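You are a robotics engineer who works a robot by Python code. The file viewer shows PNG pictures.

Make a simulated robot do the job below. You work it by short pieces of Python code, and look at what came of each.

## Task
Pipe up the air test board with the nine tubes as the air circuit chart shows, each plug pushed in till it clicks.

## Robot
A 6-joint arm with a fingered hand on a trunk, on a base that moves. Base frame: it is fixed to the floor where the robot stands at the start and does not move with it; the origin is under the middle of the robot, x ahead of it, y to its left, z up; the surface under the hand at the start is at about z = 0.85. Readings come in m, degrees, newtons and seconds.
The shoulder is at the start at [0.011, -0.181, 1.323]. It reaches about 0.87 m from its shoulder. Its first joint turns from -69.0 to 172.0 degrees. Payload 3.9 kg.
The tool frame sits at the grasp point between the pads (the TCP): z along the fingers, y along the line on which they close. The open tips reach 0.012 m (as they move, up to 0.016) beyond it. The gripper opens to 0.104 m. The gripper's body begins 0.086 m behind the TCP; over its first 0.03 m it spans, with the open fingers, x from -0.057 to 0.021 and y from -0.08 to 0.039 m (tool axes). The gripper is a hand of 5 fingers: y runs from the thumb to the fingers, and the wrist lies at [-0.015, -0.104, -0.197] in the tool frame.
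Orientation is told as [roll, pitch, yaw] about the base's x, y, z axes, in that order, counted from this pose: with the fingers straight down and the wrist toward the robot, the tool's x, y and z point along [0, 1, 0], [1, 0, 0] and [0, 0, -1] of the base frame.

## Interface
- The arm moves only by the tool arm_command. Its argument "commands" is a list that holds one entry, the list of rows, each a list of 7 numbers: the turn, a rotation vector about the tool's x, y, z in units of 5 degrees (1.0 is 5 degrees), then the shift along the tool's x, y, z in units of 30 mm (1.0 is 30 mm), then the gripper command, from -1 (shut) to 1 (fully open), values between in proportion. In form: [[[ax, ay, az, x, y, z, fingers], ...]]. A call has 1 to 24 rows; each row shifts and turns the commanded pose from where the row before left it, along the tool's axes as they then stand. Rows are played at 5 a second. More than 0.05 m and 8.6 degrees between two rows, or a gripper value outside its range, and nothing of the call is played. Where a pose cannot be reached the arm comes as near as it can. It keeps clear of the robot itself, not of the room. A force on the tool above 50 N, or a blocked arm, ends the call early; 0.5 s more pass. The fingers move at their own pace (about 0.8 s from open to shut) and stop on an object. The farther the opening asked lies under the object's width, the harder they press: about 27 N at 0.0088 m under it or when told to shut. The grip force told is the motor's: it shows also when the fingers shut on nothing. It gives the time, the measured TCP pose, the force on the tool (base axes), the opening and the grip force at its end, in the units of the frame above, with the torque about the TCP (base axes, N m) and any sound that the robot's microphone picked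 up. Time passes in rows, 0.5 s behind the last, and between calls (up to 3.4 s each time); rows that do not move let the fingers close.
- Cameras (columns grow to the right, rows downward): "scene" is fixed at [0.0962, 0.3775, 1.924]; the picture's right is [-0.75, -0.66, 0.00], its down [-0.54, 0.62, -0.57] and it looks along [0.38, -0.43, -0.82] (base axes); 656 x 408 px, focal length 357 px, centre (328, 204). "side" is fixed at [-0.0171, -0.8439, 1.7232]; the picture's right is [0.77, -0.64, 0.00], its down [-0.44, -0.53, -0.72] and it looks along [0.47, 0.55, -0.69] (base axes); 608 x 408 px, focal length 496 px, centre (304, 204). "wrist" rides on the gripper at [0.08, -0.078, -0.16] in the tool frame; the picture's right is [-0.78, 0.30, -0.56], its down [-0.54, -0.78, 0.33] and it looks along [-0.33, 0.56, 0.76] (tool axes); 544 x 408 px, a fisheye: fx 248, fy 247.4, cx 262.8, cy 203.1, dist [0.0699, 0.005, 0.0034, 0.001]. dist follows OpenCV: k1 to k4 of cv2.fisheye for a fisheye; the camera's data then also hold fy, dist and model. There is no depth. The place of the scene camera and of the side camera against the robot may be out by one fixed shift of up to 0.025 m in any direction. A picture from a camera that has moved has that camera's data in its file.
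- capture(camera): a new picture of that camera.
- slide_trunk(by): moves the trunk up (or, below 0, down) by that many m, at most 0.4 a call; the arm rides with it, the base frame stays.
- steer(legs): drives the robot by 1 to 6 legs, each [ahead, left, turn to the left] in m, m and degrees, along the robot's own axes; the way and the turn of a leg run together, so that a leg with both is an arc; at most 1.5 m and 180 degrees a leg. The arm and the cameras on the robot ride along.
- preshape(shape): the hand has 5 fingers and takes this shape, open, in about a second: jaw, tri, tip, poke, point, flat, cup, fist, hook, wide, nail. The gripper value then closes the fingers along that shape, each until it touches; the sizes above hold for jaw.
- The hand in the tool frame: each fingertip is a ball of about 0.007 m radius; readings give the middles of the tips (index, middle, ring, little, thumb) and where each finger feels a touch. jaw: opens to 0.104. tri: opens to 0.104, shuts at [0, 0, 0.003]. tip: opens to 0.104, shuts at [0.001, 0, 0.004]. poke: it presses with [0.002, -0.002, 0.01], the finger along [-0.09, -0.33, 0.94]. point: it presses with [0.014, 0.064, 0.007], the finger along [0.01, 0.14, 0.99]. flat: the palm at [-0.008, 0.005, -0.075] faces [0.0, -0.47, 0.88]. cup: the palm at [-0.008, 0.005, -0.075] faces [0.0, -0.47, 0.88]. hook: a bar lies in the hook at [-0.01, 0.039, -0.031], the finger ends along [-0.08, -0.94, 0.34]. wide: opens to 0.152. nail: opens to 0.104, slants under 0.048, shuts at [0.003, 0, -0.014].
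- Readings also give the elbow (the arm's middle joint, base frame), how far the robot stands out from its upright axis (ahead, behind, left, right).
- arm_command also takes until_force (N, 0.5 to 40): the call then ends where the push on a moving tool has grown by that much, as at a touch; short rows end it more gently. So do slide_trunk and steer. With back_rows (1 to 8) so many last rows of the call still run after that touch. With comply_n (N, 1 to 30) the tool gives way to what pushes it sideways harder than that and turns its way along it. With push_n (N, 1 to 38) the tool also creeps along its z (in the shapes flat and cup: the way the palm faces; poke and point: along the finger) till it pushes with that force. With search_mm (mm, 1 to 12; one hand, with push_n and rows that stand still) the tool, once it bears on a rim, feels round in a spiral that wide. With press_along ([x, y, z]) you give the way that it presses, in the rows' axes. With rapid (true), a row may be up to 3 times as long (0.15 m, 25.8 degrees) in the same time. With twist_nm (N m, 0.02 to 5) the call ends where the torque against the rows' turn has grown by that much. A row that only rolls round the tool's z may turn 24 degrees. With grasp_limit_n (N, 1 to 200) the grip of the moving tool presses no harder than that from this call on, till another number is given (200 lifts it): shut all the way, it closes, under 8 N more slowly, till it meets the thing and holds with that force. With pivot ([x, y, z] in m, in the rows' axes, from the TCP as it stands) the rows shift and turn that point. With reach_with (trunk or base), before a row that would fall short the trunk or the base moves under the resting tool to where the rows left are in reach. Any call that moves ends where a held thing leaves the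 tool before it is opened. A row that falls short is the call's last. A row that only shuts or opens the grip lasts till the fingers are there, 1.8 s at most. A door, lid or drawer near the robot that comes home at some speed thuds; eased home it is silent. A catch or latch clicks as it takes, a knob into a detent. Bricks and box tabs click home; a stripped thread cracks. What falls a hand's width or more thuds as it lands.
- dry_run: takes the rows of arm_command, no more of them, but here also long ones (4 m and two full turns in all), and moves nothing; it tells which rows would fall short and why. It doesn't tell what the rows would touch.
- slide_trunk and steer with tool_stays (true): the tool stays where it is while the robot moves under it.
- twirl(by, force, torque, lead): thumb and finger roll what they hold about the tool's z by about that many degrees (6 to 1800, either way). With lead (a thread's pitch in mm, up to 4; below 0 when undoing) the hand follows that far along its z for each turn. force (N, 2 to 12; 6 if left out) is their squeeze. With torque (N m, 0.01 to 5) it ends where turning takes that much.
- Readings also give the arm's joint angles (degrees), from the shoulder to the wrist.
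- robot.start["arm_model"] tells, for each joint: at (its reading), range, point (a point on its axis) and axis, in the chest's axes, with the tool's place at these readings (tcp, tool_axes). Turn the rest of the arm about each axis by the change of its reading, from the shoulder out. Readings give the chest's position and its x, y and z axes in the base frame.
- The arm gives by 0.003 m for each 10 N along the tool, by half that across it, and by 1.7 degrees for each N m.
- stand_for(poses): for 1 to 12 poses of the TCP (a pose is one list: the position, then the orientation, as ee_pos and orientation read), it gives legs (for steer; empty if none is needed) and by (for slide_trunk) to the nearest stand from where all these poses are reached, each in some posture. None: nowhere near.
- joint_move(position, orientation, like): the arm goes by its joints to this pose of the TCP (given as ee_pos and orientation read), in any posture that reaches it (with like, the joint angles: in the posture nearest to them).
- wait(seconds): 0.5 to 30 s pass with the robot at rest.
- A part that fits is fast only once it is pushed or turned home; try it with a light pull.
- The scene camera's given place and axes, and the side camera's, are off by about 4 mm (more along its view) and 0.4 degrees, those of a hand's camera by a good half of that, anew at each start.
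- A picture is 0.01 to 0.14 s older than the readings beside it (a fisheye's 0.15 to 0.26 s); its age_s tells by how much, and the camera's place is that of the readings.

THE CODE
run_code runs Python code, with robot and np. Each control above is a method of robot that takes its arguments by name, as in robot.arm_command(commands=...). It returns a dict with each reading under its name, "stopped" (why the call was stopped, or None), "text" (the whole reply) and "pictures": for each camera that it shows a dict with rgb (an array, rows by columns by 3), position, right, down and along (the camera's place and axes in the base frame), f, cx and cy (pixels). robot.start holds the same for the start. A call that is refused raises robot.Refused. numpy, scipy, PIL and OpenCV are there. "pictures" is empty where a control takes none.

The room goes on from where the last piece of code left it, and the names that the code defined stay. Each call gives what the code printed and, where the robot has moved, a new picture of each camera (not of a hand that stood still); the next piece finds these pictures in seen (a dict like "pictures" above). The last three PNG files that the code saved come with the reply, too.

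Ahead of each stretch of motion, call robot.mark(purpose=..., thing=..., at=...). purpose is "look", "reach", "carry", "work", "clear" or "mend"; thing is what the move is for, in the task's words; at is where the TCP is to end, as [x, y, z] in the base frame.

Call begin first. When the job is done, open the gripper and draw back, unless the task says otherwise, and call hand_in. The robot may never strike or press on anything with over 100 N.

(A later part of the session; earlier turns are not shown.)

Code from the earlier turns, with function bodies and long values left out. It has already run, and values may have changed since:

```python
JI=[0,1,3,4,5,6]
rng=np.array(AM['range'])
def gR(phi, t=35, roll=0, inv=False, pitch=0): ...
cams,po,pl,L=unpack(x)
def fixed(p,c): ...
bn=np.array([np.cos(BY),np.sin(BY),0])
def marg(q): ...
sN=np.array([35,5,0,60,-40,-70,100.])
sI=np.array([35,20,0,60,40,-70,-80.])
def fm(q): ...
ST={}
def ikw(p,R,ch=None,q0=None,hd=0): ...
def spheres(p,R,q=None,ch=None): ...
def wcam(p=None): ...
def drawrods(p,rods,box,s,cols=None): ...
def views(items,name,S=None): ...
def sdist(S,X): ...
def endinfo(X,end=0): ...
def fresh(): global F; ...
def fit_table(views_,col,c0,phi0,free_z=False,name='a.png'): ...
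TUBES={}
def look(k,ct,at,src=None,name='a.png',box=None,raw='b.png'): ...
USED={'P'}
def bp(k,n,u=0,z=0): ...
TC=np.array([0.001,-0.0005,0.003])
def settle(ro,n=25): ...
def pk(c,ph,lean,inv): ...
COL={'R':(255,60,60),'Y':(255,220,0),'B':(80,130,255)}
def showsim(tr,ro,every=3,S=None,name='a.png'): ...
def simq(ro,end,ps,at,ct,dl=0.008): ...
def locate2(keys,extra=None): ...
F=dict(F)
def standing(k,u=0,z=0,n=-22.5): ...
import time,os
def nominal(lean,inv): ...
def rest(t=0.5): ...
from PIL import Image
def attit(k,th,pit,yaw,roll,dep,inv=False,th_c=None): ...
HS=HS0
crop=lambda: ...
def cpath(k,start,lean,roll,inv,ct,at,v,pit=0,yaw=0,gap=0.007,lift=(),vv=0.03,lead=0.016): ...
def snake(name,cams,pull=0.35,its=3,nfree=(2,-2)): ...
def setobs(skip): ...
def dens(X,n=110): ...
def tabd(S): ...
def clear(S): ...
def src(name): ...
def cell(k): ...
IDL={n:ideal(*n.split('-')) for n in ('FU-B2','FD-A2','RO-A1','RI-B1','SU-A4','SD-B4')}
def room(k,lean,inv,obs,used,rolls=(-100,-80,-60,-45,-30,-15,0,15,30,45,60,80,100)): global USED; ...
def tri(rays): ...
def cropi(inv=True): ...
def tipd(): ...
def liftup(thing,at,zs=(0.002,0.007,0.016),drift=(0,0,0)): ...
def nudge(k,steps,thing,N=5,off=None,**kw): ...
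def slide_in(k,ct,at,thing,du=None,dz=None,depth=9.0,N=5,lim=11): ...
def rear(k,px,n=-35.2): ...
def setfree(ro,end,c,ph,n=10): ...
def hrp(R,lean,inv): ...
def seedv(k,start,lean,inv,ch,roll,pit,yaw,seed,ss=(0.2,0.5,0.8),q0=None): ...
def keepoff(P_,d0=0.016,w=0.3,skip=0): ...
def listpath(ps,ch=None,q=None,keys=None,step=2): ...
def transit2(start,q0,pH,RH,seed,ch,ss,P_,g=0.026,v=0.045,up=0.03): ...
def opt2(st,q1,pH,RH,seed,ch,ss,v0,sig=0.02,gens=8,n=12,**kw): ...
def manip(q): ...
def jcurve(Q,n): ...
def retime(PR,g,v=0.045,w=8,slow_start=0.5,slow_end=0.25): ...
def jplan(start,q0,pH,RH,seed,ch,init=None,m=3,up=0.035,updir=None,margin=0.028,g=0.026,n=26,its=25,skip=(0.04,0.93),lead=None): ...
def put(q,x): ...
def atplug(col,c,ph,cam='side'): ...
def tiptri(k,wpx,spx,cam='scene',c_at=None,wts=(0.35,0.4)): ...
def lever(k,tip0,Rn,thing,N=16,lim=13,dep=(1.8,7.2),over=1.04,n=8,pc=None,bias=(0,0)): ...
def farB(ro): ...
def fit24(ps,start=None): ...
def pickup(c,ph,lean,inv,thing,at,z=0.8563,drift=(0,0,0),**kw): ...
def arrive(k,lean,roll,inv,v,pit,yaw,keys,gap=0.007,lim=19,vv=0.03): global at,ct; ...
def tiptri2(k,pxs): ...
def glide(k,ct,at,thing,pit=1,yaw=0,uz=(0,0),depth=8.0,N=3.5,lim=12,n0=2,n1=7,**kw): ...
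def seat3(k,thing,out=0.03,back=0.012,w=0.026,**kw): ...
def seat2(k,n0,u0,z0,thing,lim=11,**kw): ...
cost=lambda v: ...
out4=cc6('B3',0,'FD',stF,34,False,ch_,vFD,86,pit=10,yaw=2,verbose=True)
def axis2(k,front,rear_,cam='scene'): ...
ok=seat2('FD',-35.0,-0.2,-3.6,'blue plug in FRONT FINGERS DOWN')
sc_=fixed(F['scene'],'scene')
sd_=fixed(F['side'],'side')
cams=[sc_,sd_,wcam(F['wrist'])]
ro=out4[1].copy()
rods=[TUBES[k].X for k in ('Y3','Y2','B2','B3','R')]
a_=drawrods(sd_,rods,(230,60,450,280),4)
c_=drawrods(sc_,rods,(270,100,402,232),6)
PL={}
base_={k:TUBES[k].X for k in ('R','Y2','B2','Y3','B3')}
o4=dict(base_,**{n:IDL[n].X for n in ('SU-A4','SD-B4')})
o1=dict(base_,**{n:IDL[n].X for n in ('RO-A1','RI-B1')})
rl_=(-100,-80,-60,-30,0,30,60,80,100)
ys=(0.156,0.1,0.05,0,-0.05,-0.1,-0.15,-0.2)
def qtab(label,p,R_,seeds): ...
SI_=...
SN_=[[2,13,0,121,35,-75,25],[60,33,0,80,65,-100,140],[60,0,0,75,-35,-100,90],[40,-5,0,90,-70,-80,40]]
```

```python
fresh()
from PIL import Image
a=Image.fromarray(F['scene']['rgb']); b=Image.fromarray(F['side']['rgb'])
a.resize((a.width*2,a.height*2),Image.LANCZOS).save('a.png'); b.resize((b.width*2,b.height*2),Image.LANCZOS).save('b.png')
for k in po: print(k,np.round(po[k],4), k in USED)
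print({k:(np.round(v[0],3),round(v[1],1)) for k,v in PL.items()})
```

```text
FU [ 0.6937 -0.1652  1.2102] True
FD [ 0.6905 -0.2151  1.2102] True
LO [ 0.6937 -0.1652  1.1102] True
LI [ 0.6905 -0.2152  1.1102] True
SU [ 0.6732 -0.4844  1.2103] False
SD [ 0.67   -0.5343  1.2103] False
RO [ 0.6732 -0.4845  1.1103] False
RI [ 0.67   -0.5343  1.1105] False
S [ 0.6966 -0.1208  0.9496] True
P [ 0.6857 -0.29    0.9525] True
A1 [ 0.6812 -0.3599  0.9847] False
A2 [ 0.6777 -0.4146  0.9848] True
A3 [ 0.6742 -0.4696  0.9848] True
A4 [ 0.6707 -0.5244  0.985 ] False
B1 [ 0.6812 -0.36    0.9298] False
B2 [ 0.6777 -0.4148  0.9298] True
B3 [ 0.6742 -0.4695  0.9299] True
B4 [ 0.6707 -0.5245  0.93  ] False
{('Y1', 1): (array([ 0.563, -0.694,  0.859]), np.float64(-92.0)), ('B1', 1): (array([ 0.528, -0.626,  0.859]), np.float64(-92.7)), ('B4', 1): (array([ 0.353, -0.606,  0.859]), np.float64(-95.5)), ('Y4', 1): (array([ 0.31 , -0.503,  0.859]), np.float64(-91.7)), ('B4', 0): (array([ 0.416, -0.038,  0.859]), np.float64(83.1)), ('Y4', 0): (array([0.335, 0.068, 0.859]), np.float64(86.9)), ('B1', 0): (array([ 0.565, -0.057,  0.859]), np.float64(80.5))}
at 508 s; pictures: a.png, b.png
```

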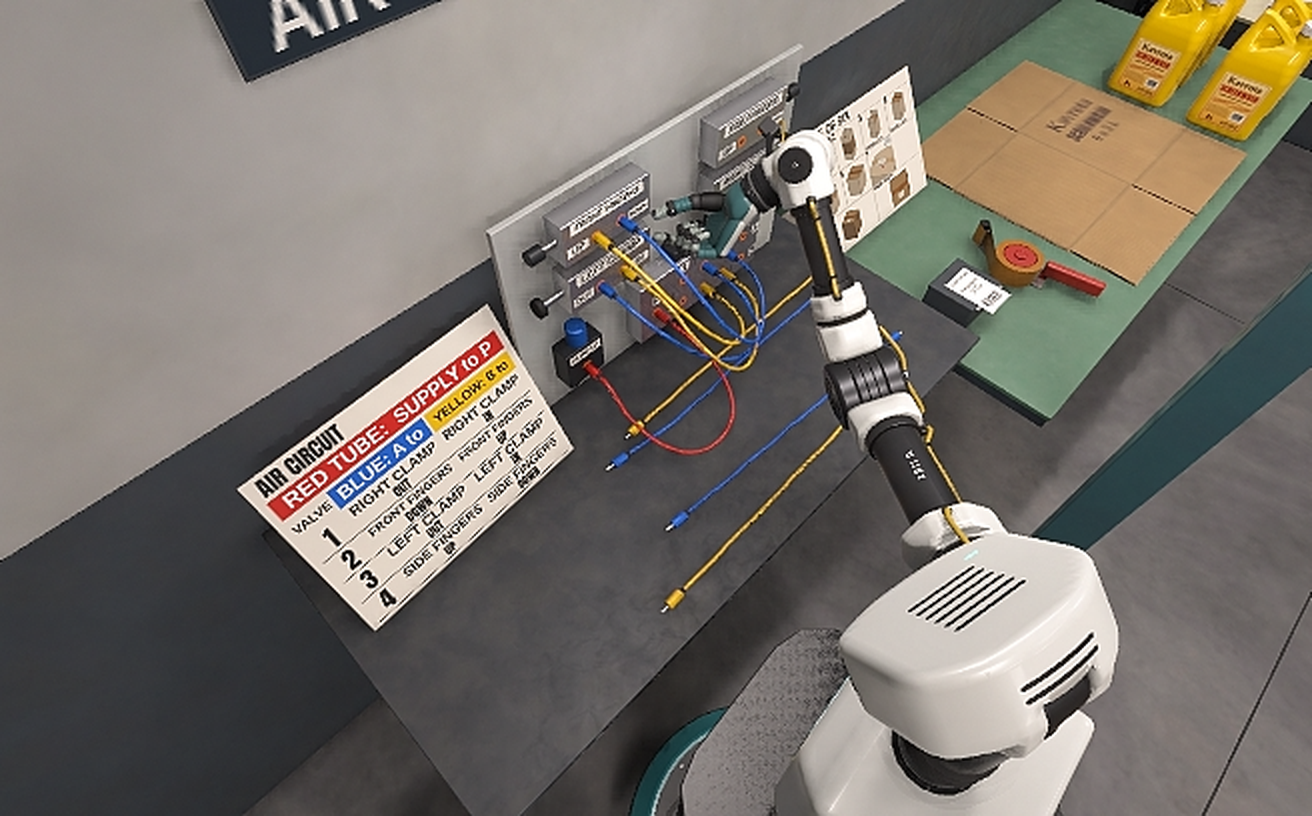

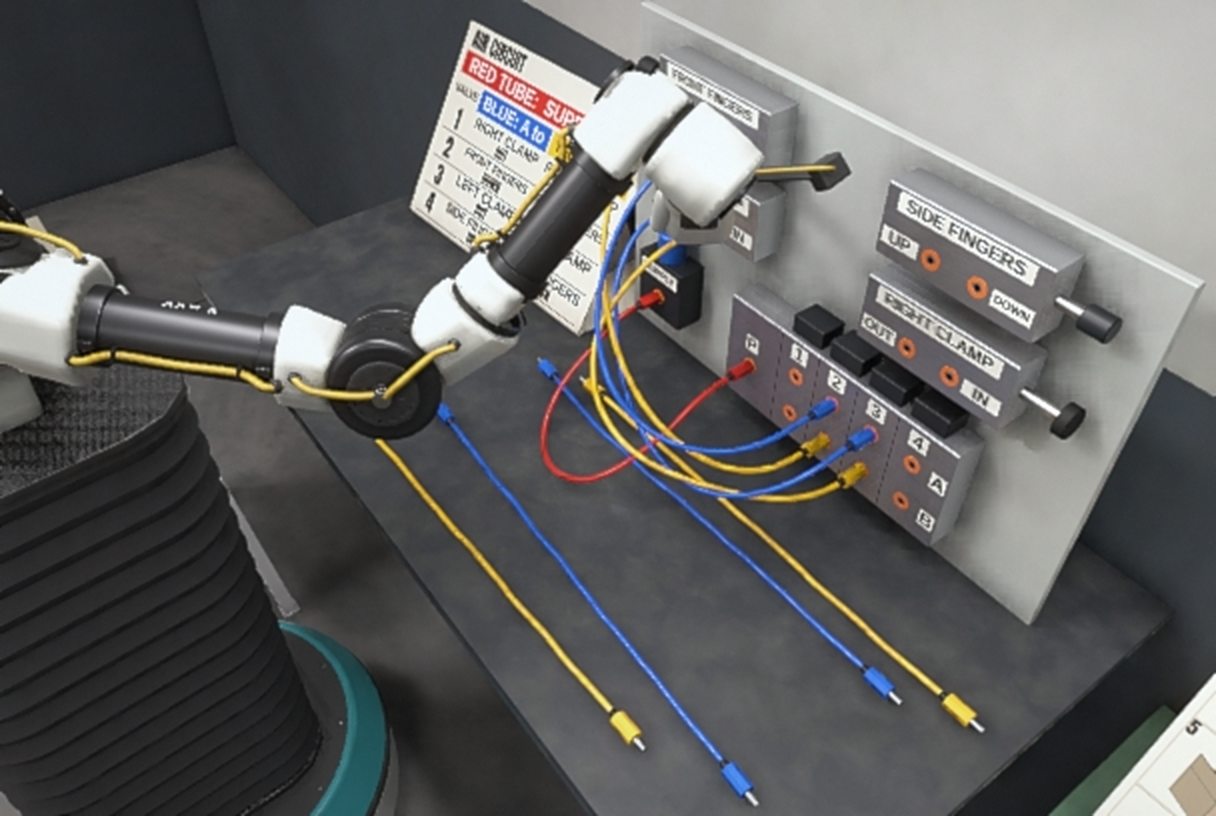

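```python
import linecache
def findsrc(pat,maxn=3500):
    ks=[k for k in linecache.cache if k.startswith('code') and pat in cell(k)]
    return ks
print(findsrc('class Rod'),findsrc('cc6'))
k=findsrc('class Rod')[-1]; t=cell(k); i=t.index('class Rod'); print(t[i:i+3500])
print(type(TUBES['B1']), [m for m in dir(TUBES['B1']) if not m.startswith('__')], TUBES['B1'].step.__code__.co_filename)
k=findsrc('cc6')[0]; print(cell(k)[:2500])
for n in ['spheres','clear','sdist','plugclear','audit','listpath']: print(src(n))
```

```text
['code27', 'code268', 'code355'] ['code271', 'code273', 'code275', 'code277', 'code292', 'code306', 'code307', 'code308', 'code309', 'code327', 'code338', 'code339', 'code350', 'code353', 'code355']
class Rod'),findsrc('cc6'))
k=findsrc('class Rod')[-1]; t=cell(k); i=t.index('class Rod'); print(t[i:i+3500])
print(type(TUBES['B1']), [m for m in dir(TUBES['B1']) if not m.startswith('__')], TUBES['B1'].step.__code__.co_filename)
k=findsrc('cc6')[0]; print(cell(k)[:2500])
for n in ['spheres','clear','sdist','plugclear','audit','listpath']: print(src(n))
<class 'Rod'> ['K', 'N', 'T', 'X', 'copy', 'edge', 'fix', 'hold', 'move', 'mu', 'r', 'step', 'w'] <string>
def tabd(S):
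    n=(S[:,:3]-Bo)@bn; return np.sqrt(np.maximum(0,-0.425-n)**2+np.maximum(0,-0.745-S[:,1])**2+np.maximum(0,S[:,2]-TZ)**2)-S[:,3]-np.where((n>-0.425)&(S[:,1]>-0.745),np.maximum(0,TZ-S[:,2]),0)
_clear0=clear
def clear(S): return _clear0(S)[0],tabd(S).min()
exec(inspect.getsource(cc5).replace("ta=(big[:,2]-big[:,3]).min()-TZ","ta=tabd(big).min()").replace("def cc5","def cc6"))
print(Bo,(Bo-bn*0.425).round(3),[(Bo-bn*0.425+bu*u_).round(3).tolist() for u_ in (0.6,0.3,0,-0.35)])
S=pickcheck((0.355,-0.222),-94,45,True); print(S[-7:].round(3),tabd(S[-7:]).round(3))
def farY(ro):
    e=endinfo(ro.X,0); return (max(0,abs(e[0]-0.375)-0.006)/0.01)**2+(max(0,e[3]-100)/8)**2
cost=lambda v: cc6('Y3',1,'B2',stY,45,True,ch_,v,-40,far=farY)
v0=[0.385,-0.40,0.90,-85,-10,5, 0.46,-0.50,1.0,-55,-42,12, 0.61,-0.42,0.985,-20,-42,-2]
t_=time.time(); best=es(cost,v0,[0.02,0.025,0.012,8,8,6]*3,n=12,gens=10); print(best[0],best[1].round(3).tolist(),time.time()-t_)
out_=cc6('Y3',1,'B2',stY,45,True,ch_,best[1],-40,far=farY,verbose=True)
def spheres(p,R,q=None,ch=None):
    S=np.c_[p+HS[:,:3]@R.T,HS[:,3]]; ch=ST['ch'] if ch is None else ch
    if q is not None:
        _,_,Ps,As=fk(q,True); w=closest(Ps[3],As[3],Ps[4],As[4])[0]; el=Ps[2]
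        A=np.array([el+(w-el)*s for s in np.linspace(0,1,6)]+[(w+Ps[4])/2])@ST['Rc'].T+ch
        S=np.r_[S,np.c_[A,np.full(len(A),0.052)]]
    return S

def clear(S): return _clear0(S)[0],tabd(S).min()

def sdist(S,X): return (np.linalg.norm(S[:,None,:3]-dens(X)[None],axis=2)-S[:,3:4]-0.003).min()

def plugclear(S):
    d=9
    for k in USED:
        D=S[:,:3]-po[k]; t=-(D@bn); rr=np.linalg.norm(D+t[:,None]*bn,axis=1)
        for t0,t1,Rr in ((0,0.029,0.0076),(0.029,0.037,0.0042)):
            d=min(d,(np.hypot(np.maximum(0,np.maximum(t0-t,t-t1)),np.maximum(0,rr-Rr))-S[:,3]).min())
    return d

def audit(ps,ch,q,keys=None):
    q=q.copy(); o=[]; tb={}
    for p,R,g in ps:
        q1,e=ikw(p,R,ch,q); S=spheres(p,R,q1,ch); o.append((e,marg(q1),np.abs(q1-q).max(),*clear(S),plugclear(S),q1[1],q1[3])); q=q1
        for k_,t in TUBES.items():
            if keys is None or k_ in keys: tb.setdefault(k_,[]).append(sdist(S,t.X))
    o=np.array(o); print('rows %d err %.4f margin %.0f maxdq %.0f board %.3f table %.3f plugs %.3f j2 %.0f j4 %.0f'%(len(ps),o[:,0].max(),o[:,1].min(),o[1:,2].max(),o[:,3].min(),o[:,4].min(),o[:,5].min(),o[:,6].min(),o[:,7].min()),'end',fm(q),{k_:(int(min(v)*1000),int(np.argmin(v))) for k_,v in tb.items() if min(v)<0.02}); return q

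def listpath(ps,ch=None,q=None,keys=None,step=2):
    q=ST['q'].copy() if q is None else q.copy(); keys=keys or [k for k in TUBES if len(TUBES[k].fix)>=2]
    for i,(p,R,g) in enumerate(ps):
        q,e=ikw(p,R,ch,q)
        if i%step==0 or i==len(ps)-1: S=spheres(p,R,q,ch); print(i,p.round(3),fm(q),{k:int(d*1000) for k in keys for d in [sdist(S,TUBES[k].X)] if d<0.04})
at 508 s; pictures: none, as the robot has not moved
```

```python
import time
ch_=np.array([ST['ch'][0],-0.15,ST['ch'][2]])
cB,phB=PL['B1',1]; stB=pk(cB,phB,45,True); setobs('B1')
for s in SI_:
    q,e=ikw(stB[0],stB[1],ch_,np.array(s,float)); 
    if e<0.002: print('pick',fm(q),round(manip(q),3))
for ro_ in (-80,-60,-40,-20,0):
    p,R_=attit('SU',45,0,0,ro_,5,True)
    for s in SI_[:3]:
        q,e=ikw(p,R_,ch_,np.array(s,float))
        if e<0.002: print('SU',ro_,fm(q),round(manip(q),3)); break
room('SU',45,True,{n:TUBES[n].X for n in ('R','Y2','B2','Y3','B3')},[])
room('SD',45,True,{n:TUBES[n].X for n in ('R','Y2','B2','Y3','B3')},[])
room('SD',45,True,{'own':IDL['SU-A4'].X},['SU','A4'])
room('SU',45,True,{'own':IDL['SD-B4'].X},['SD','B4'])
room('A4',34,False,{**{n:TUBES[n].X for n in ('Y2','B2','Y3','B3')},'own':IDL['SD-B4'].X},['SD','B4'])
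room('B4',34,False,{**{n:TUBES[n].X for n in ('Y2','B2','Y3','B3')},'own':IDL['SU-A4'].X},['SU','A4'])
v0=[0.51,-0.70,1.02,-80,-20,15, 0.47,-0.72,1.30,-45,-50,25, 0.57,-0.53,1.24,-15,-75,10]
out_=cc6('B1',1,'SU',stB,45,True,ch_,v0,-80,verbose=True,q0=ikw(stB[0],stB[1],ch_,sI)[0])
```

```text
pick [18, 18, 86, -23, -63, -8] 0.399
pick [18, 18, 86, -23, -63, -8] 0.399
pick [18, 18, 86, -23, -63, -8] 0.399
pick [18, 18, 86, -23, -63, -8] 0.399
pick [18, 18, 86, -23, -63, -8] 0.399
pick [18, 18, 86, -23, -63, -8] 0.399
SU -80 [65, -5, 76, -34, -100, -143] 0.425
SU -60 [70, 1, 77, -13, -110, -131] 0.419
SU -40 [73, 9, 79, 12, -115, -114] 0.378
SU -20 [72, 19, 80, 38, -112, -98] 0.332
SU 0 [70, 29, 79, 62, -102, -85] 0.306
SU inv 45 -100:b15 p118 B3 93 | -80:b15 p153 B3 149 | -60:b15 p164 B3 167 | -45:b15 p176 B3 180 | -30:b15 p195 B3 199 | -15:b16 p214 B3 216 | 0:b17 p220 B2 225 | 15:b17 p225 B2 230 | 30:b15 p217 B2 222 | 45:b15 p208 B2 213 | 60:b15 p199 B2 205 | 80:b15 p186 B2 191 | 100:b15 p155 B2 147
SD inv 45 -100:b15 p151 B3 131 | -80:b15 p185 B3 189 | -60:b15 p195 B2 200 | -45:b15 p204 B2 209 | -30:b15 p210 B2 215 | -15:b16 p217 B2 222 | 0:b17 p223 B2 229 | 15:b17 p229 B2 235 | 30:b15 p232 B2 237 | 45:b15 p224 B2 229 | 60:b15 p215 B2 220 | 80:b15 p204 B2 209 | 100:b15 p187 B2 187
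SD inv 45 -100:x | -80:x | -60:x | -45:x | -30:b15 p5 own 0 | -15:b16 p10 own 8 | 0:b17 p13 own 18 | 15:b17 p19 own 23 | 30:b15 p25 own 29 | 45:b15 p31 own 36 | 60:b15 p38 own 42 | 80:b15 p45 own 50 | 100:b15 p51 own 56
SU inv 45 -100:b15 p45 own 50 | -80:b15 p51 own 56 | -60:b15 p47 own 50 | -45:b15 p40 own 43 | -30:b15 p32 own 35 | -15:b16 p24 own 26 | 0:b17 p16 own 17 | 15:b17 p8 own 9 | 30:b15 p3 own 2 | 45:b15 p3 own -9 | 60:b15 p9 own -5 | 80:x | 100:x
A4 nrm 34 -100:x | -80:b22 p15 Y3 -37 | -60:b22 p4 Y3 -39 | -45:b22 p3 B2 -6 | -30:b22 p6 B2 7 | -15:b22 p12 B2 15 | 0:b22 p20 B2 23 | 15:b22 p22 own 16 | 30:b22 p8 own -30 | 45:b22 p38 own -24 | 60:b22 p31 own 21 | 80:b22 p22 own 27 | 100:b22 p15 own 17
B4 nrm 34 -100:x | -80:x | -60:b22 p3 Y3 -32 | -45:x | -30:x | -15:b22 p11 B2 -12 | 0:b22 p11 own -6 | 15:b22 p13 own -2 | 30:b22 p4 own -4 | 45:b22 p3 own -8 | 60:b22 p6 own 4 | 80:b22 p14 own 17 | 100:b22 p26 own 29
cost 60.40 len 0.70 pen 4.01 hook 0.00 (up 0.000 hard 0.00) hand 0.00
 pivot [8, 11, 13, 16, 18, 20, 21, 22, 22, 22, 23, 22, 23, 22, 22, 21, 19, 16, 16, 17, 18, 19, 20, 20, 20, 20, 20, 20] 
 other [-2, -1, -1, -3, -6, -8, -11, -14, -17, -20, -23, -25, -27, -30, -33, -36, -39, -43, -43, -42, -42, -41, -39, -38, -37, -37, -36, -36] far end [ 0.509 -0.341  0.858 70.626]
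 hand-tube [60, 72, 87, 105, 124, 145, 167, 184, 202, 219, 232, 243, 246, 238, 218, 191, 168, 149, 134, 120, 109, 100, 90, 84, 82] 
 plug-tube [178, 187, 196, 206, 218, 232, 247, 264, 282, 300, 319, 338, 355, 367, 367, 354, 335, 314, 294, 275, 258, 240, 225, 218, 215] 
 tip [144, 143, 141, 145, 153, 161, 170, 179, 169, 164, 163, 166, 170, 174, 177, 175, 168, 156, 141, 127, 109, 92, 79, 65, 49, 31, 15, 4] 
 own tube [54, 54, 54, 54, 53, 53, 52, 52, 51, 51, 50, 50, 49, 47, 45, 45, 46, 47, 47, 48, 49, 49, 49, 49, 50] []
rows 28 err 0.0000 margin 5 maxdq 10 board 0.027 table 0.012 plugs 0.115 j2 -5 j4 80 end [64, -5, 80, -35, -102, -144] {'Y1': (12, 0)}
at 508 s; pictures: a.png
```

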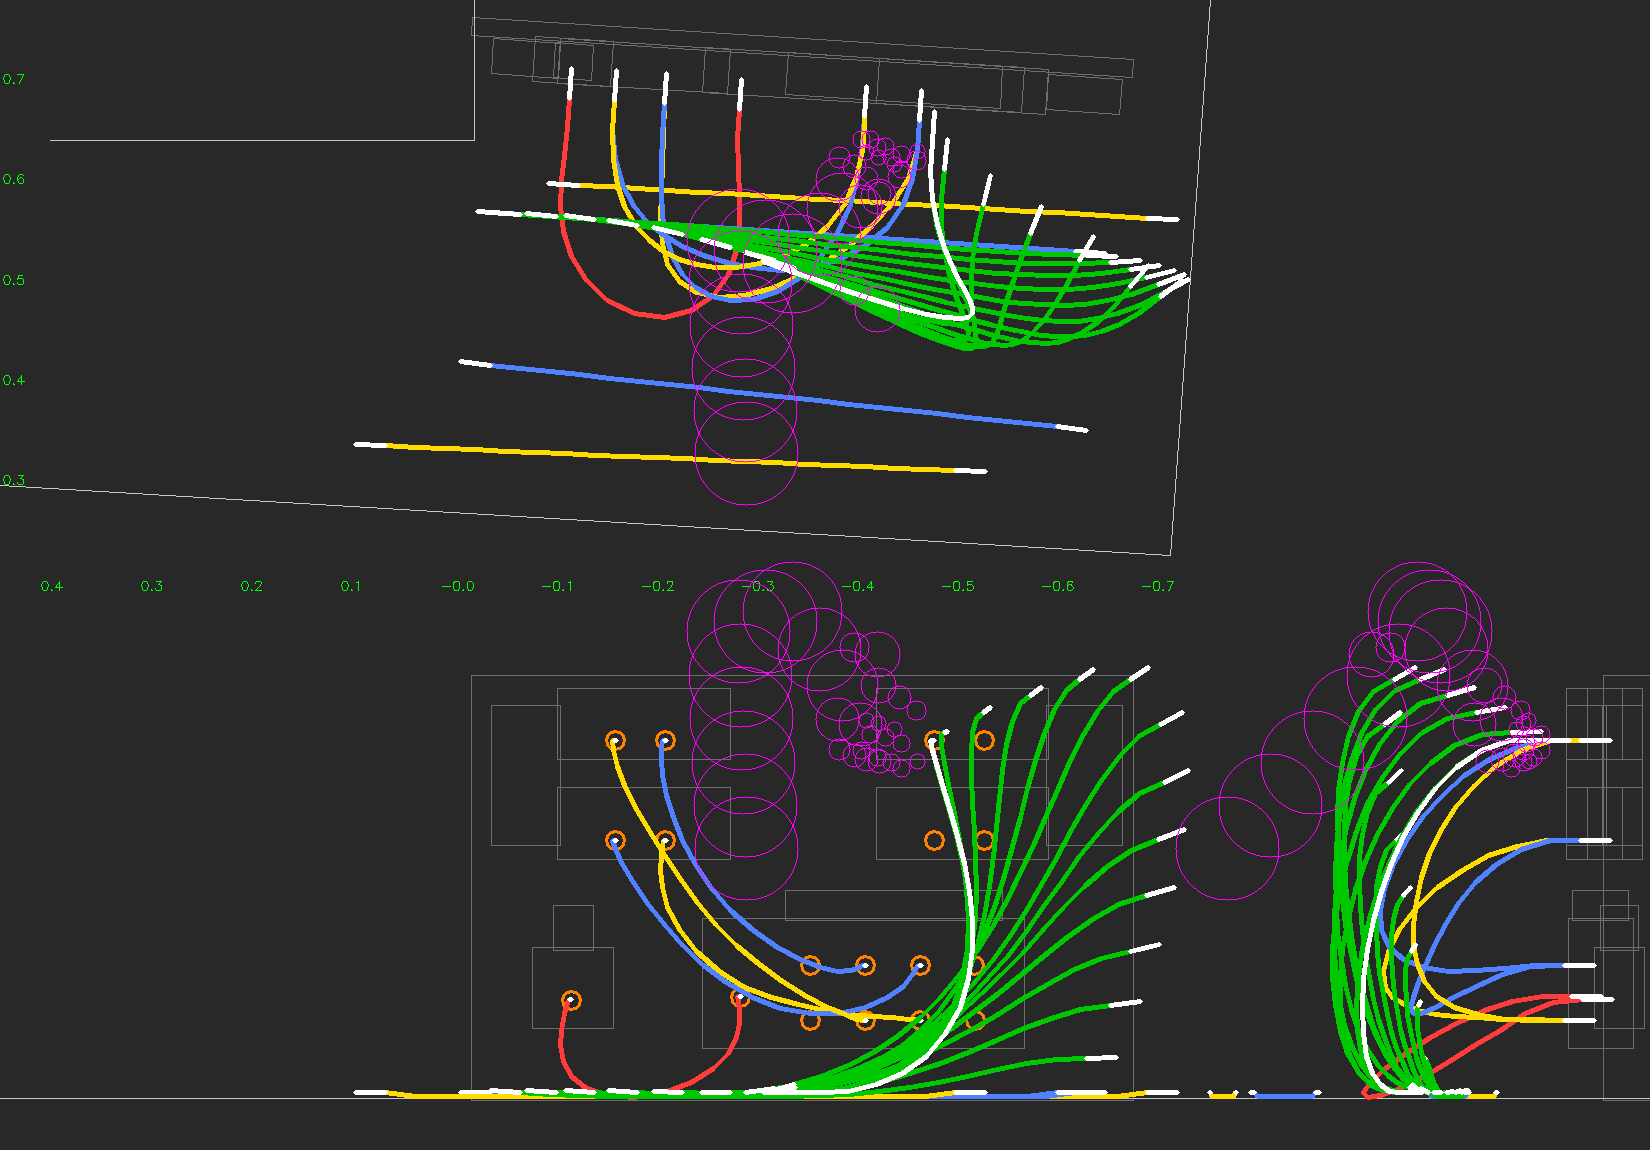

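```python
def pickroom(c,ph,lean,inv,obs,ch,roll=0):
    R=gR(ph,lean,roll,inv); p=np.r_[c[:2],0.8575]-R@TC; q,e=ikw(p,R,ch,np.array([18,18,0,86,-23,-63,-8.]) if inv else sN); S=spheres(p,R,q,ch)
    return ' '.join('%s %d(%d)'%(n,sdist(S,X)*1000,np.argmin((np.linalg.norm(S[:,None,:3]-dens(X)[None],axis=2)-S[:,3:4]).min(1))) for n,X in obs.items()),np.round(clear(S),3),fm(q),round(e,3)
ob={k:IDL[k].X for k in IDL}
for n in ('B1','Y1'):
    for lean in (45,38,32):
        for roll in (0,10,-10): print(n,lean,roll,*pickroom(*PL[n,1],lean,True,ob,ch_,roll))
print(HS.round(3).tolist())
base={n:TUBES[n].X for n in ('R','Y2','B2','Y3','B3')}
rl=(-60,-45,-30,-20,-10,0,15,30)
room('B1',34,False,base,[],rl); room('B1',45,True,base,[],rl); room('A1',34,False,base,['B1'],rl); room('A1',45,True,base,['B1'],rl); room('B1',34,False,base,['A1'],rl)
R_=gR(-93,45,0,True); p=np.r_[PL['B1',1][0][:2],0.8575]-R_@TC
views([(TUBES[k].X,COL[k[0]]) for k in TUBES]+[(IDL[k].X,(0,200,0)) for k in ('RO-A1','RI-B1')],'a.png',spheres(p,R_,ikw(p,R_,ch_,sI)[0],ch_))
```

```text
B1 45 0 FU-B2 86(30) FD-A2 67(30) RO-A1 -32(30) RI-B1 -24(23) SU-A4 -31(24) SD-B4 -38(23) [0.095 0.009] [18, 18, 86, -23, -63, -8] 0.0
B1 45 10 FU-B2 107(30) FD-A2 93(30) RO-A1 -12(30) RI-B1 -9(23) SU-A4 -2(24) SD-B4 -19(23) [0.104 0.012] [13, 19, 88, -28, -53, 3] 0.0
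B1 45 -10 FU-B2 70(30) FD-A2 47(30) RO-A1 -37(31) RI-B1 -29(23) SU-A4 -35(31) SD-B4 -25(24) [0.087 0.005] [24, 17, 81, -21, -71, -17] 0.0
B1 38 0 FU-B2 102(30) FD-A2 79(30) RO-A1 -28(30) RI-B1 -17(21) SU-A4 -38(31) SD-B4 -32(24) [0.096 0.01 ] [19, 21, 88, -13, -66, -8] 0.0
B1 38 10 FU-B2 118(21) FD-A2 101(30) RO-A1 -9(30) RI-B1 -5(21) SU-A4 -2(31) SD-B4 -14(23) [0.105 0.014] [13, 22, 91, -18, -56, 2] 0.0
B1 38 -10 FU-B2 88(30) FD-A2 62(30) RO-A1 -39(31) RI-B1 -20(23) SU-A4 -34(31) SD-B4 -39(24) [0.087 0.006] [25, 19, 82, -12, -74, -16] 0.0
B1 32 0 FU-B2 116(21) FD-A2 94(30) RO-A1 -24(30) RI-B1 -13(21) SU-A4 -39(30) SD-B4 -31(31) [0.097 0.011] [19, 24, 89, -5, -68, -7] 0.0
B1 32 10 FU-B2 126(21) FD-A2 113(30) RO-A1 -3(30) RI-B1 -5(21) SU-A4 -1(31) SD-B4 -4(23) [0.107 0.015] [12, 26, 93, -8, -57, 2] 0.0
B1 32 -10 FU-B2 106(30) FD-A2 78(30) RO-A1 -37(30) RI-B1 -17(31) SU-A4 -28(30) SD-B4 -37(24) [0.087 0.007] [26, 22, 83, -5, -77, -14] 0.0
Y1 45 0 FU-B2 112(30) FD-A2 98(30) RO-A1 -15(30) RI-B1 -42(30) SU-A4 -34(30) SD-B4 -48(30) [0.088 0.009] [26, 24, 70, -17, -54, -10] 0.0
Y1 45 10 FU-B2 129(30) FD-A2 119(30) RO-A1 1(30) RI-B1 -20(30) SU-A4 -1(30) SD-B4 -24(31) [0.094 0.012] [21, 25, 73, -22, -45, 2] 0.0
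Y1 45 -10 FU-B2 101(30) FD-A2 83(30) RO-A1 -27(29) RI-B1 -36(31) SU-A4 -34(30) SD-B4 -33(29) [0.083 0.005] [33, 22, 64, -15, -61, -20] 0.0
Y1 38 0 FU-B2 129(30) FD-A2 112(30) RO-A1 -11(30) RI-B1 -39(30) SU-A4 -19(30) SD-B4 -34(30) [0.092 0.01 ] [27, 26, 72, -7, -57, -12] 0.0
Y1 38 10 FU-B2 143(30) FD-A2 128(30) RO-A1 3(30) RI-B1 -16(30) SU-A4 -4(30) SD-B4 -30(30) [0.099 0.014] [21, 28, 76, -10, -47, -1] 0.0
Y1 38 -10 FU-B2 120(30) FD-A2 98(30) RO-A1 -17(29) RI-B1 -38(30) SU-A4 -23(29) SD-B4 -50(29) [0.087 0.006] [35, 24, 64, -7, -64, -20] 0.0
Y1 32 0 FU-B2 147(30) FD-A2 127(30) RO-A1 -1(30) RI-B1 -28(30) SU-A4 0(30) SD-B4 -20(30) [0.097 0.011] [28, 29, 72, 2, -59, -13] 0.0
Y1 32 10 FU-B2 156(21) FD-A2 141(30) RO-A1 11(30) RI-B1 -7(30) SU-A4 4(30) SD-B4 -24(30) [0.104 0.015] [21, 31, 77, 0, -49, -3] 0.0
Y1 32 -10 FU-B2 139(30) FD-A2 115(30) RO-A1 -6(29) RI-B1 -35(30) SU-A4 -6(29) SD-B4 -43(29) [0.087 0.007] [37, 26, 64, 0, -67, -20] 0.0
[[-0.009, -0.005, -0.042, 0.008], [-0.025, -0.008, -0.05, 0.008], [-0.036, -0.009, -0.056, 0.008], [-0.01, 0.008, -0.028, 0.009], [-0.027, 0.004, -0.035, 0.009], [-0.042, 0.004, -0.042, 0.009], [-0.012, 0.028, -0.035, 0.009], [-0.029, 0.026, -0.04, 0.009], [-0.046, 0.022, -0.047, 0.009], [0.008, 0.029, -0.068, 0.012], [-0.012, 0.029, -0.068, 0.012], [-0.03, 0.027, -0.07, 0.012], [-0.047, 0.024, -0.075, 0.011], [0.004, 0.032, -0.035, 0.009], [0.001, 0.022, -0.012, 0.008], [0.0, -0.028, -0.025, 0.01], [0.0, -0.038, -0.05, 0.012], [0.0, -0.046, -0.08, 0.018], [0.0, -0.005, -0.095, 0.022], [-0.035, -0.005, -0.095, 0.022], [-0.015, -0.04, -0.115, 0.036], [0.08, -0.078, -0.16, 0.023], [0.05, -0.08, -0.165, 0.015], [-0.015, -0.071, -0.153, 0.042], [-0.015, -0.104, -0.197, 0.05]]
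B1 nrm 34 -60:b22 p19 R -7 | -45:b22 p11 R -8 | -30:b22 p7 B2 -21 | -20:b22 p10 B2 -42 | -10:b22 p15 Y2 -42 | 0:b22 p16 Y3 -23 | 15:b22 p7 B3 -6 | 30:b22 p3 B3 -7
B1 inv 45 -60:x | -45:x | -30:b15 p6 R 4 | -20:b15 p15 R 12 | -10:b15 p20 B3 0 | 0:b15 p18 B3 -11 | 15:b15 p13 B3 -10 | 30:x
A1 nrm 34 -60:b22 p14 B2 -2 | -45:b22 p26 B2 -22 | -30:x | -20:x | -10:b22 p22 Y3 -31 | 0:b22 p18 B3 -23 | 15:b22 p14 B3 13 | 30:b22 p3 B3 3
A1 inv 45 -60:b15 p20 B3 -2 | -45:b15 p29 R 26 | -30:b15 p36 R 33 | -20:b16 p30 B3 33 | -10:b18 p25 B3 27 | 0:b18 p19 B3 21 | 15:b18 p12 B3 13 | 30:b16 p8 B3 0
B1 nrm 34 -60:b22 p3 R -7 | -45:x | -30:x | -20:b22 p10 B2 -42 | -10:b22 p14 Y2 -42 | 0:b22 p16 Y3 -23 | 15:b22 p7 B3 -6 | 30:b22 p3 B3 -7
at 508 s; pictures: a.png
```

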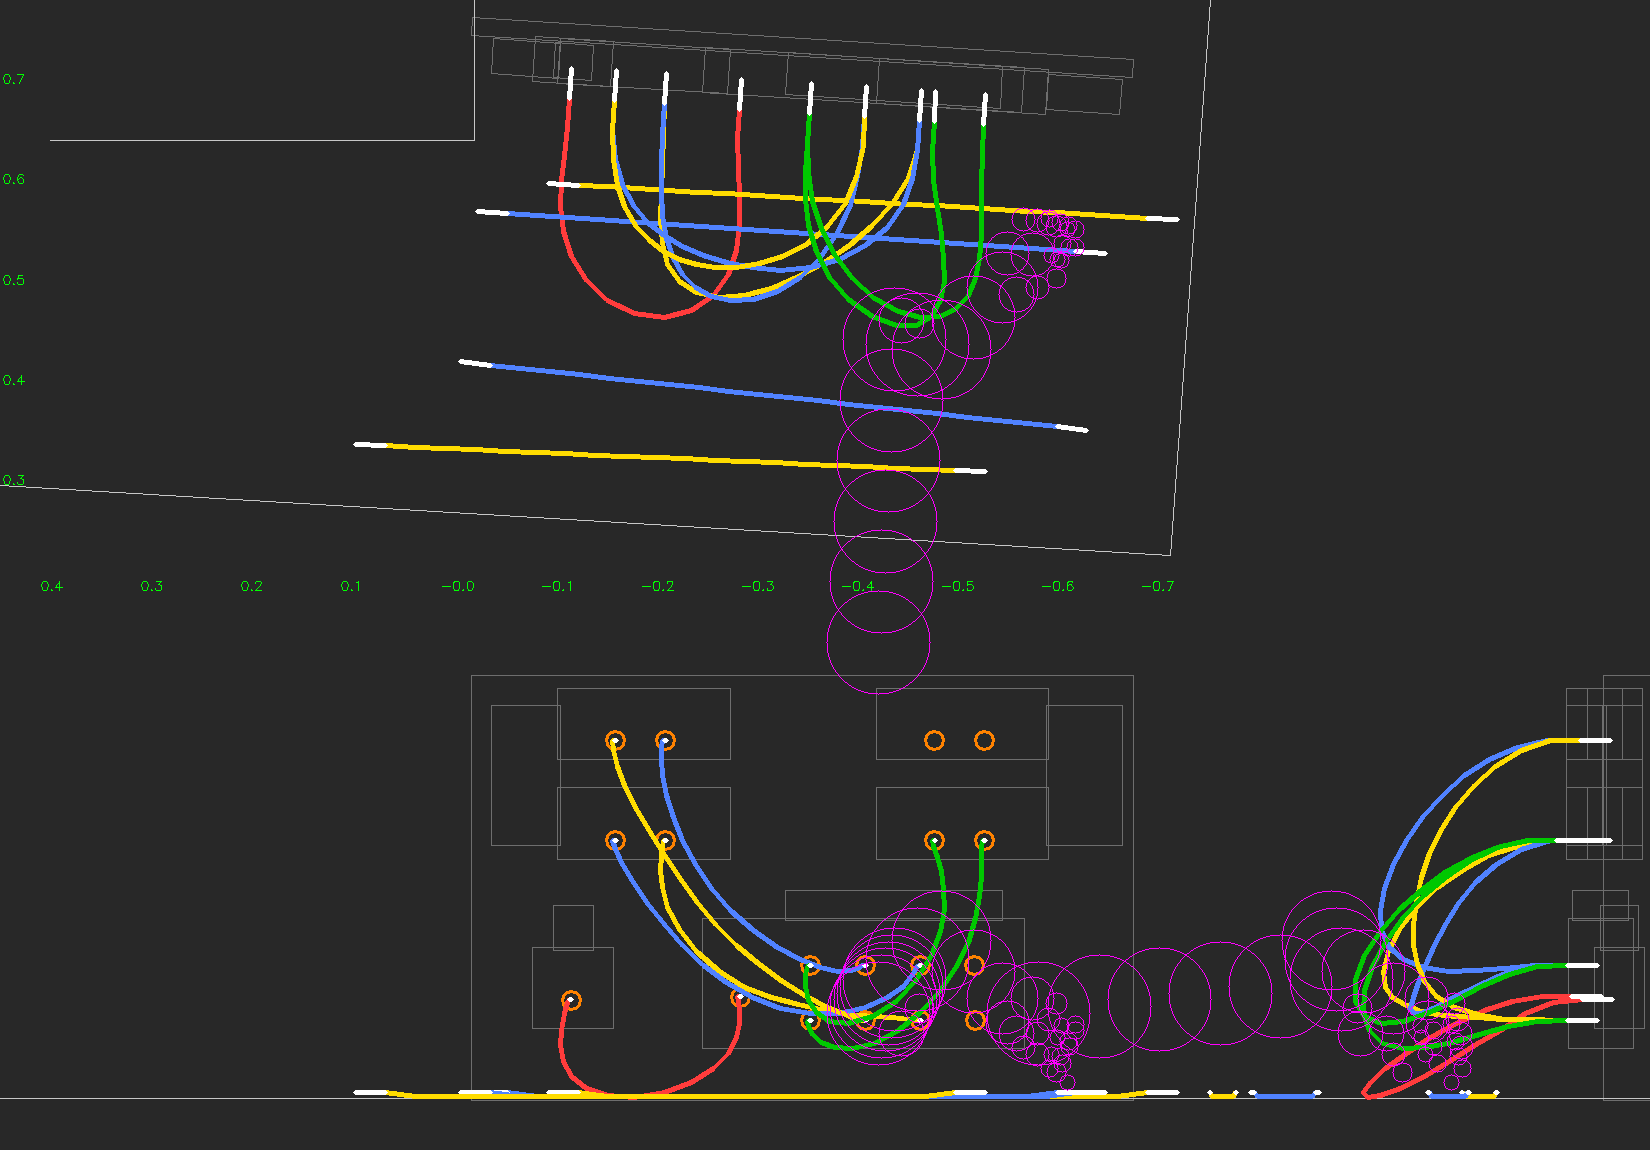

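```python
ob={k:IDL[k].X for k in ('RO-A1','RI-B1','SU-A4')}
def pickscan(c,ph,lean,inv,obs,ch,seeds,roll=0):
    R=gR(ph,lean,roll,inv); p=np.r_[c[:2],0.8575]-R@TC; seen_=[]
    for s in seeds:
        q,e=ikw(p,R,ch,np.array(s,float))
        if e>0.002 or any(np.abs(q-x).max()<3 for x in seen_): continue
        seen_.append(q); S=spheres(p,R,q,ch)
        print('  ',lean,ch.round(2),fm(q),'m %.2f'%manip(q),' '.join('%s %d(%d)'%(n,sdist(S,X)*1000,np.argmin((np.linalg.norm(S[:,None,:3]-dens(X)[None],axis=2)-S[:,3:4]).min(1))) for n,X in obs.items()),'arm-table %.3f'%tabd(S[23:]).min())
sd_2=[[18,18,0,86,-23,-63,-8],[18,18,0,86,157,63,172],[18,18,0,86,-160,63,-170],[40,18,0,86,160,63,160]]
for n in ('B1','Y1'):
    print(n)
    for y in (-0.05,-0.15,-0.25,-0.35,-0.45):
        for lean in (45,38): pickscan(*PL[n,1],lean,True,ob,np.array([ST['ch'][0],y,1.233]),sd_2)
rl=(-30,-15,0,15,30,45,60,75)
o2={**base,**{k:IDL[k].X for k in ('RO-A1','RI-B1')}}
for lean in (45,38):
    room('A4',lean,True,o2,['RO','RI'],rl); room('B4',lean,True,o2,['RO','RI'],rl); room('B4',lean,True,{**o2,'own':IDL['SU-A4'].X},['RO','RI','A4'],rl)
```

```text
B1
   45 [-0.02 -0.05  1.23] [20, 30, 76, -11, -54, -9] m 0.37 RO-A1 -32(30) RI-B1 -24(23) SU-A4 -31(24) arm-table 0.066
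   38 [-0.02 -0.05  1.23] [21, 33, 77, -1, -57, -10] m 0.38 RO-A1 -29(30) RI-B1 -17(21) SU-A4 -39(31) arm-table 0.081
   45 [-0.02 -0.15  1.23] [18, 18, 86, -23, -63, -8] m 0.40 RO-A1 -32(30) RI-B1 -24(23) SU-A4 -31(24) arm-table 0.047
   38 [-0.02 -0.15  1.23] [19, 21, 88, -13, -66, -8] m 0.42 RO-A1 -28(30) RI-B1 -17(21) SU-A4 -38(31) arm-table 0.060
   45 [-0.02 -0.25  1.23] [18, 3, 89, -38, -66, -9] m 0.40 RO-A1 -33(30) RI-B1 -24(23) SU-A4 -31(24) arm-table 0.039
   45 [-0.02 -0.25  1.23] [17, 22, 101, 162, 76, 167] m 0.42 RO-A1 -14(24) RI-B1 -24(23) SU-A4 -31(24) arm-table 0.073
   38 [-0.02 -0.25  1.23] [19, 5, 92, -28, -70, -10] m 0.42 RO-A1 -29(30) RI-B1 -17(21) SU-A4 -39(31) arm-table 0.046
   45 [-0.02 -0.35  1.23] [18, -13, 88, -54, -65, -8] m 0.38 RO-A1 -32(30) RI-B1 -24(23) SU-A4 -31(24) arm-table 0.043
   45 [-0.02 -0.35  1.23] [17, 3, 105, 145, 78, 161] m 0.41 RO-A1 -14(24) RI-B1 -24(23) SU-A4 -31(24) arm-table 0.055
   38 [-0.02 -0.35  1.23] [19, -11, 91, -45, -69, -9] m 0.41 RO-A1 -29(30) RI-B1 -17(21) SU-A4 -39(31) arm-table 0.050
   38 [-0.02 -0.35  1.23] [18, 7, 106, 155, 81, 165] m 0.41 RO-A1 -6(21) RI-B1 -17(21) SU-A4 -17(24) arm-table 0.058
   45 [-0.02 -0.45  1.23] [16, -17, 103, 126, 72, 160] m 0.40 RO-A1 -14(24) RI-B1 -24(23) SU-A4 -31(24) arm-table 0.068
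   38 [-0.02 -0.45  1.23] [17, -13, 105, 136, 77, 161] m 0.40 RO-A1 -6(21) RI-B1 -17(21) SU-A4 -17(24) arm-table 0.063
Y1
   45 [-0.02 -0.05  1.23] [34, 32, 52, -7, -41, -17] m 0.27 RO-A1 -16(30) RI-B1 -43(30) SU-A4 -39(30) arm-table 0.073
   38 [-0.02 -0.05  1.23] [36, 34, 52, 4, -45, -21] m 0.26 RO-A1 -14(30) RI-B1 -43(30) SU-A4 -21(29) arm-table 0.097
   45 [-0.02 -0.15  1.23] [26, 24, 70, -17, -54, -10] m 0.35 RO-A1 -15(30) RI-B1 -42(30) SU-A4 -34(30) arm-table 0.066
   38 [-0.02 -0.15  1.23] [27, 26, 72, -7, -57, -12] m 0.37 RO-A1 -11(30) RI-B1 -39(30) SU-A4 -19(30) arm-table 0.077
   45 [-0.02 -0.25  1.23] [24, 12, 79, -29, -61, -9] m 0.38 RO-A1 -14(30) RI-B1 -42(30) SU-A4 -33(30) arm-table 0.046
   38 [-0.02 -0.25  1.23] [25, 14, 81, -19, -64, -10] m 0.41 RO-A1 -10(30) RI-B1 -37(30) SU-A4 -19(30) arm-table 0.054
   45 [-0.02 -0.35  1.23] [23, -2, 81, -43, -64, -8] m 0.38 RO-A1 -14(30) RI-B1 -41(30) SU-A4 -32(30) arm-table 0.040
   45 [-0.02 -0.35  1.23] [23, 14, 95, 156, 74, 164] m 0.44 RO-A1 19(24) RI-B1 -5(24) SU-A4 19(24) arm-table 0.061
   38 [-0.02 -0.35  1.23] [24, 0, 85, -34, -67, -9] m 0.41 RO-A1 -10(30) RI-B1 -37(30) SU-A4 -19(30) arm-table 0.045
   45 [-0.02 -0.45  1.23] [23, -15, 78, -58, -64, -4] m 0.37 RO-A1 -12(30) RI-B1 -39(30) SU-A4 -28(30) arm-table 0.048
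   45 [-0.02 -0.45  1.23] [22, -3, 97, 140, 75, 162] m 0.42 RO-A1 19(24) RI-B1 -5(24) SU-A4 19(24) arm-table 0.052
   38 [-0.02 -0.45  1.23] [24, -14, 82, -49, -67, -6] m 0.39 RO-A1 -8(30) RI-B1 -35(30) SU-A4 -18(30) arm-table 0.052
   38 [-0.02 -0.45  1.23] [23, 1, 98, 149, 78, 164] m 0.44 RO-A1 37(24) RI-B1 13(24) SU-A4 19(21) arm-table 0.055
A4 inv 45 -30:b15 p7 RO-A1 -19 | -15:b17 p14 RI-B1 -33 | 0:b18 p18 RI-B1 -10 | 15:b18 p20 RI-B1 7 | 30:b16 p23 RI-B1 22 | 45:b15 p36 RI-B1 38 | 60:b15 p42 RI-B1 44 | 75:b17 p48 B2 53
B4 inv 45 -30:x | -15:x | 0:b15 p11 B2 13 | 15:b15 p23 B2 23 | 30:b15 p29 B2 29 | 45:b15 p36 B2 38 | 60:b15 p42 Y2 46 | 75:x
B4 inv 45 -30:x | -15:x | 0:x | 15:x | 30:x | 45:x | 60:b15 p7 own 1 | 75:x
A4 inv 38 -30:b7 p6 RO-A1 -21 | -15:b10 p11 RI-B1 -35 | 0:b10 p6 RI-B1 -10 | 15:b10 p14 RI-B1 7 | 30:b9 p18 RI-B1 22 | 45:b7 p37 RI-B1 39 | 60:b8 p43 RI-B1 46 | 75:b11 p49 B2 54
B4 inv 38 -30:x | -15:x | 0:b7 p11 B2 13 | 15:b7 p22 B2 23 | 30:b7 p30 B2 30 | 45:b7 p37 B2 40 | 60:b7 p43 Y2 48 | 75:x
B4 inv 38 -30:x | -15:x | 0:x | 15:x | 30:x | 45:x | 60:b7 p6 own 1 | 75:x
at 508 s; pictures: none, as the robot has not moved
```

```python
import os; print(os.cpu_count())
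ch_=np.array([ST['ch'][0],-0.15,ST['ch'][2]])
cY,phY=PL['Y1',1]; stY=pk(cY,phY,45,True); setobs('Y1'); qY=ikw(stY[0],stY[1],ch_,sI)[0]
for ro_ in (0,15,30,45,60):
    for y in (0,-0.1,-0.2,-0.3):
        p,R_=attit('B4',45,0,0,ro_,5,True); c2=np.array([ch_[0],y,ch_[2]]); q,e=ikw(p,R_,c2,np.array([40,40,0,80,80,-80,-30.])); print('B4',ro_,y,fm(q),round(e,3),round(manip(q),2),'tab %.3f'%tabd(spheres(p,R_,q,c2)[23:]).min())
v0=[0.50,-0.78,0.98,-75,0,15, 0.30,-0.80,1.10,-30,0,25, 0.30,-0.55,1.15,30,10,25, 0.55,-0.50,0.98,15,25,0]
t_=time.time(); out_=cc6('Y1',1,'B4',stY,45,True,ch_,v0,30,verbose=True,q0=qY); print(time.time()-t_)
```

```text
2
B4 0 0 [61, 39, 33, 73, -86, -136] 0.052 0.06 tab 0.158
B4 0 -0.1 [47, 36, 59, 74, -78, -118] 0.0 0.21 tab 0.158
B4 0 -0.2 [38, 28, 80, 64, -76, -103] 0.0 0.34 tab 0.109
B4 0 -0.3 [35, 15, 89, 50, -78, -96] 0.0 0.42 tab 0.076
B4 15 0 [70, 39, 15, 81, -94, -140] 0.112 0.04 tab 0.136
B4 15 -0.1 [55, 37, 40, 87, -80, -125] 0.0 0.1 tab 0.136
B4 15 -0.2 [38, 32, 72, 83, -71, -106] 0.0 0.28 tab 0.121
B4 15 -0.3 [33, 21, 86, 69, -69, -95] 0.0 0.35 tab 0.082
B4 30 0 [64, 41, 17, 99, -101, -130] 0.163 0.02 tab 0.107
B4 30 -0.1 [54, 38, 35, 102, -85, -124] 0.04 0.08 tab 0.107
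B4 30 -0.2 [40, 34, 60, 101, -71, -112] 0.0 0.21 tab 0.107
B4 30 -0.3 [32, 25, 79, 89, -63, -100] 0.0 0.29 tab 0.090
B4 45 0 [62, 41, 13, 115, -109, -119] 0.22 0.04 tab 0.063
B4 45 -0.1 [53, 38, 28, 117, -91, -122] 0.089 0.04 tab 0.063
B4 45 -0.2 [46, 34, 41, 115, -76, -120] 0.0 0.12 tab 0.063
B4 45 -0.3 [33, 27, 69, 109, -62, -108] 0.0 0.25 tab 0.063
B4 60 0 [58, 41, 10, 132, -112, -108] 0.25 0.05 tab 0.015
B4 60 -0.1 [50, 38, 25, 133, -94, -116] 0.126 0.04 tab 0.015
B4 60 -0.2 [55, 32, 16, 125, -88, -127] 0.03 0.02 tab 0.015
B4 60 -0.3 [36, 26, 54, 127, -66, -117] 0.0 0.19 tab 0.015
0.1306147575378418
at 508 s; pictures: none, as the robot has not moved
```

```python
ctI,atI=nominal(45,True)
def trial(tube,end,k,st,v,roll,mu=None,ro0=None,show=None,inv=True,lean=45,pit=0):
    c_,a_=nominal(lean,inv); ps=cpath(k,st,lean,roll,inv,c_,a_,v,pit,0,gap=0.007,lift=(0.003,0.009,0.016)); ro=(TUBES[tube] if ro0 is None else ro0).copy()
    if mu: ro.mu=mu
    ro,tr,Ms=simq(ro,end,ps,a_,c_,dl=0.012); P_=np.array([p for p,_,_ in ps])
    print('len %.2f rows %d tail'%(np.linalg.norm(np.diff(P_,axis=0),axis=1).sum(),len(ps)),endinfo(ro.X,1-end).round(3),'Mmax',np.abs(Ms).max(0).round(),'end',Ms[-1].round(),'min tail y %.3f'%tr[:,1 if end else -2,1].min())
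    if show: showsim(tr,ro,every=3,name=show)
    return ps,ro,tr
t_=time.time()
trial('Y1',1,'B4',stY,[0.50,-0.78,0.98,-75,0,15, 0.30,-0.80,1.10,-30,0,25, 0.30,-0.55,1.15,30,10,25, 0.55,-0.50,0.98,15,25,0],15,show='a.png')
trial('Y1',1,'B4',stY,[0.50,-0.76,0.92,-110,0,5, 0.20,-0.72,0.98,-120,0,15, 0.25,-0.70,1.02,-60,0,15, 0.55,-0.62,0.95,-10,10,0],15,show='b.png')
trial('Y1',1,'B4',stY,[0.52,-0.72,1.05,-90,0,30, 0.35,-0.62,1.35,-70,0,60, 0.25,-0.45,1.30,-50,0,50, 0.50,-0.60,1.02,-25,10,10],15,show='c.png')
print(time.time()-t_)
```

```text
len 0.95 rows 37 tail [ 0.488 -0.384  0.858 28.67 ] Mmax [50. 40.] end [ 9. 39.] min tail y -0.402
len 0.87 rows 37 tail [ 0.566 -0.304  0.858 14.651] Mmax [29. 26.] end [13. 25.] min tail y -0.314
len 1.20 rows 44 tail [ 0.463 -0.282  0.858 33.182] Mmax [31. 25.] end [17. 21.] min tail y -0.353
1.4892609119415283
at 508 s; pictures: a.png, b.png, c.png
```

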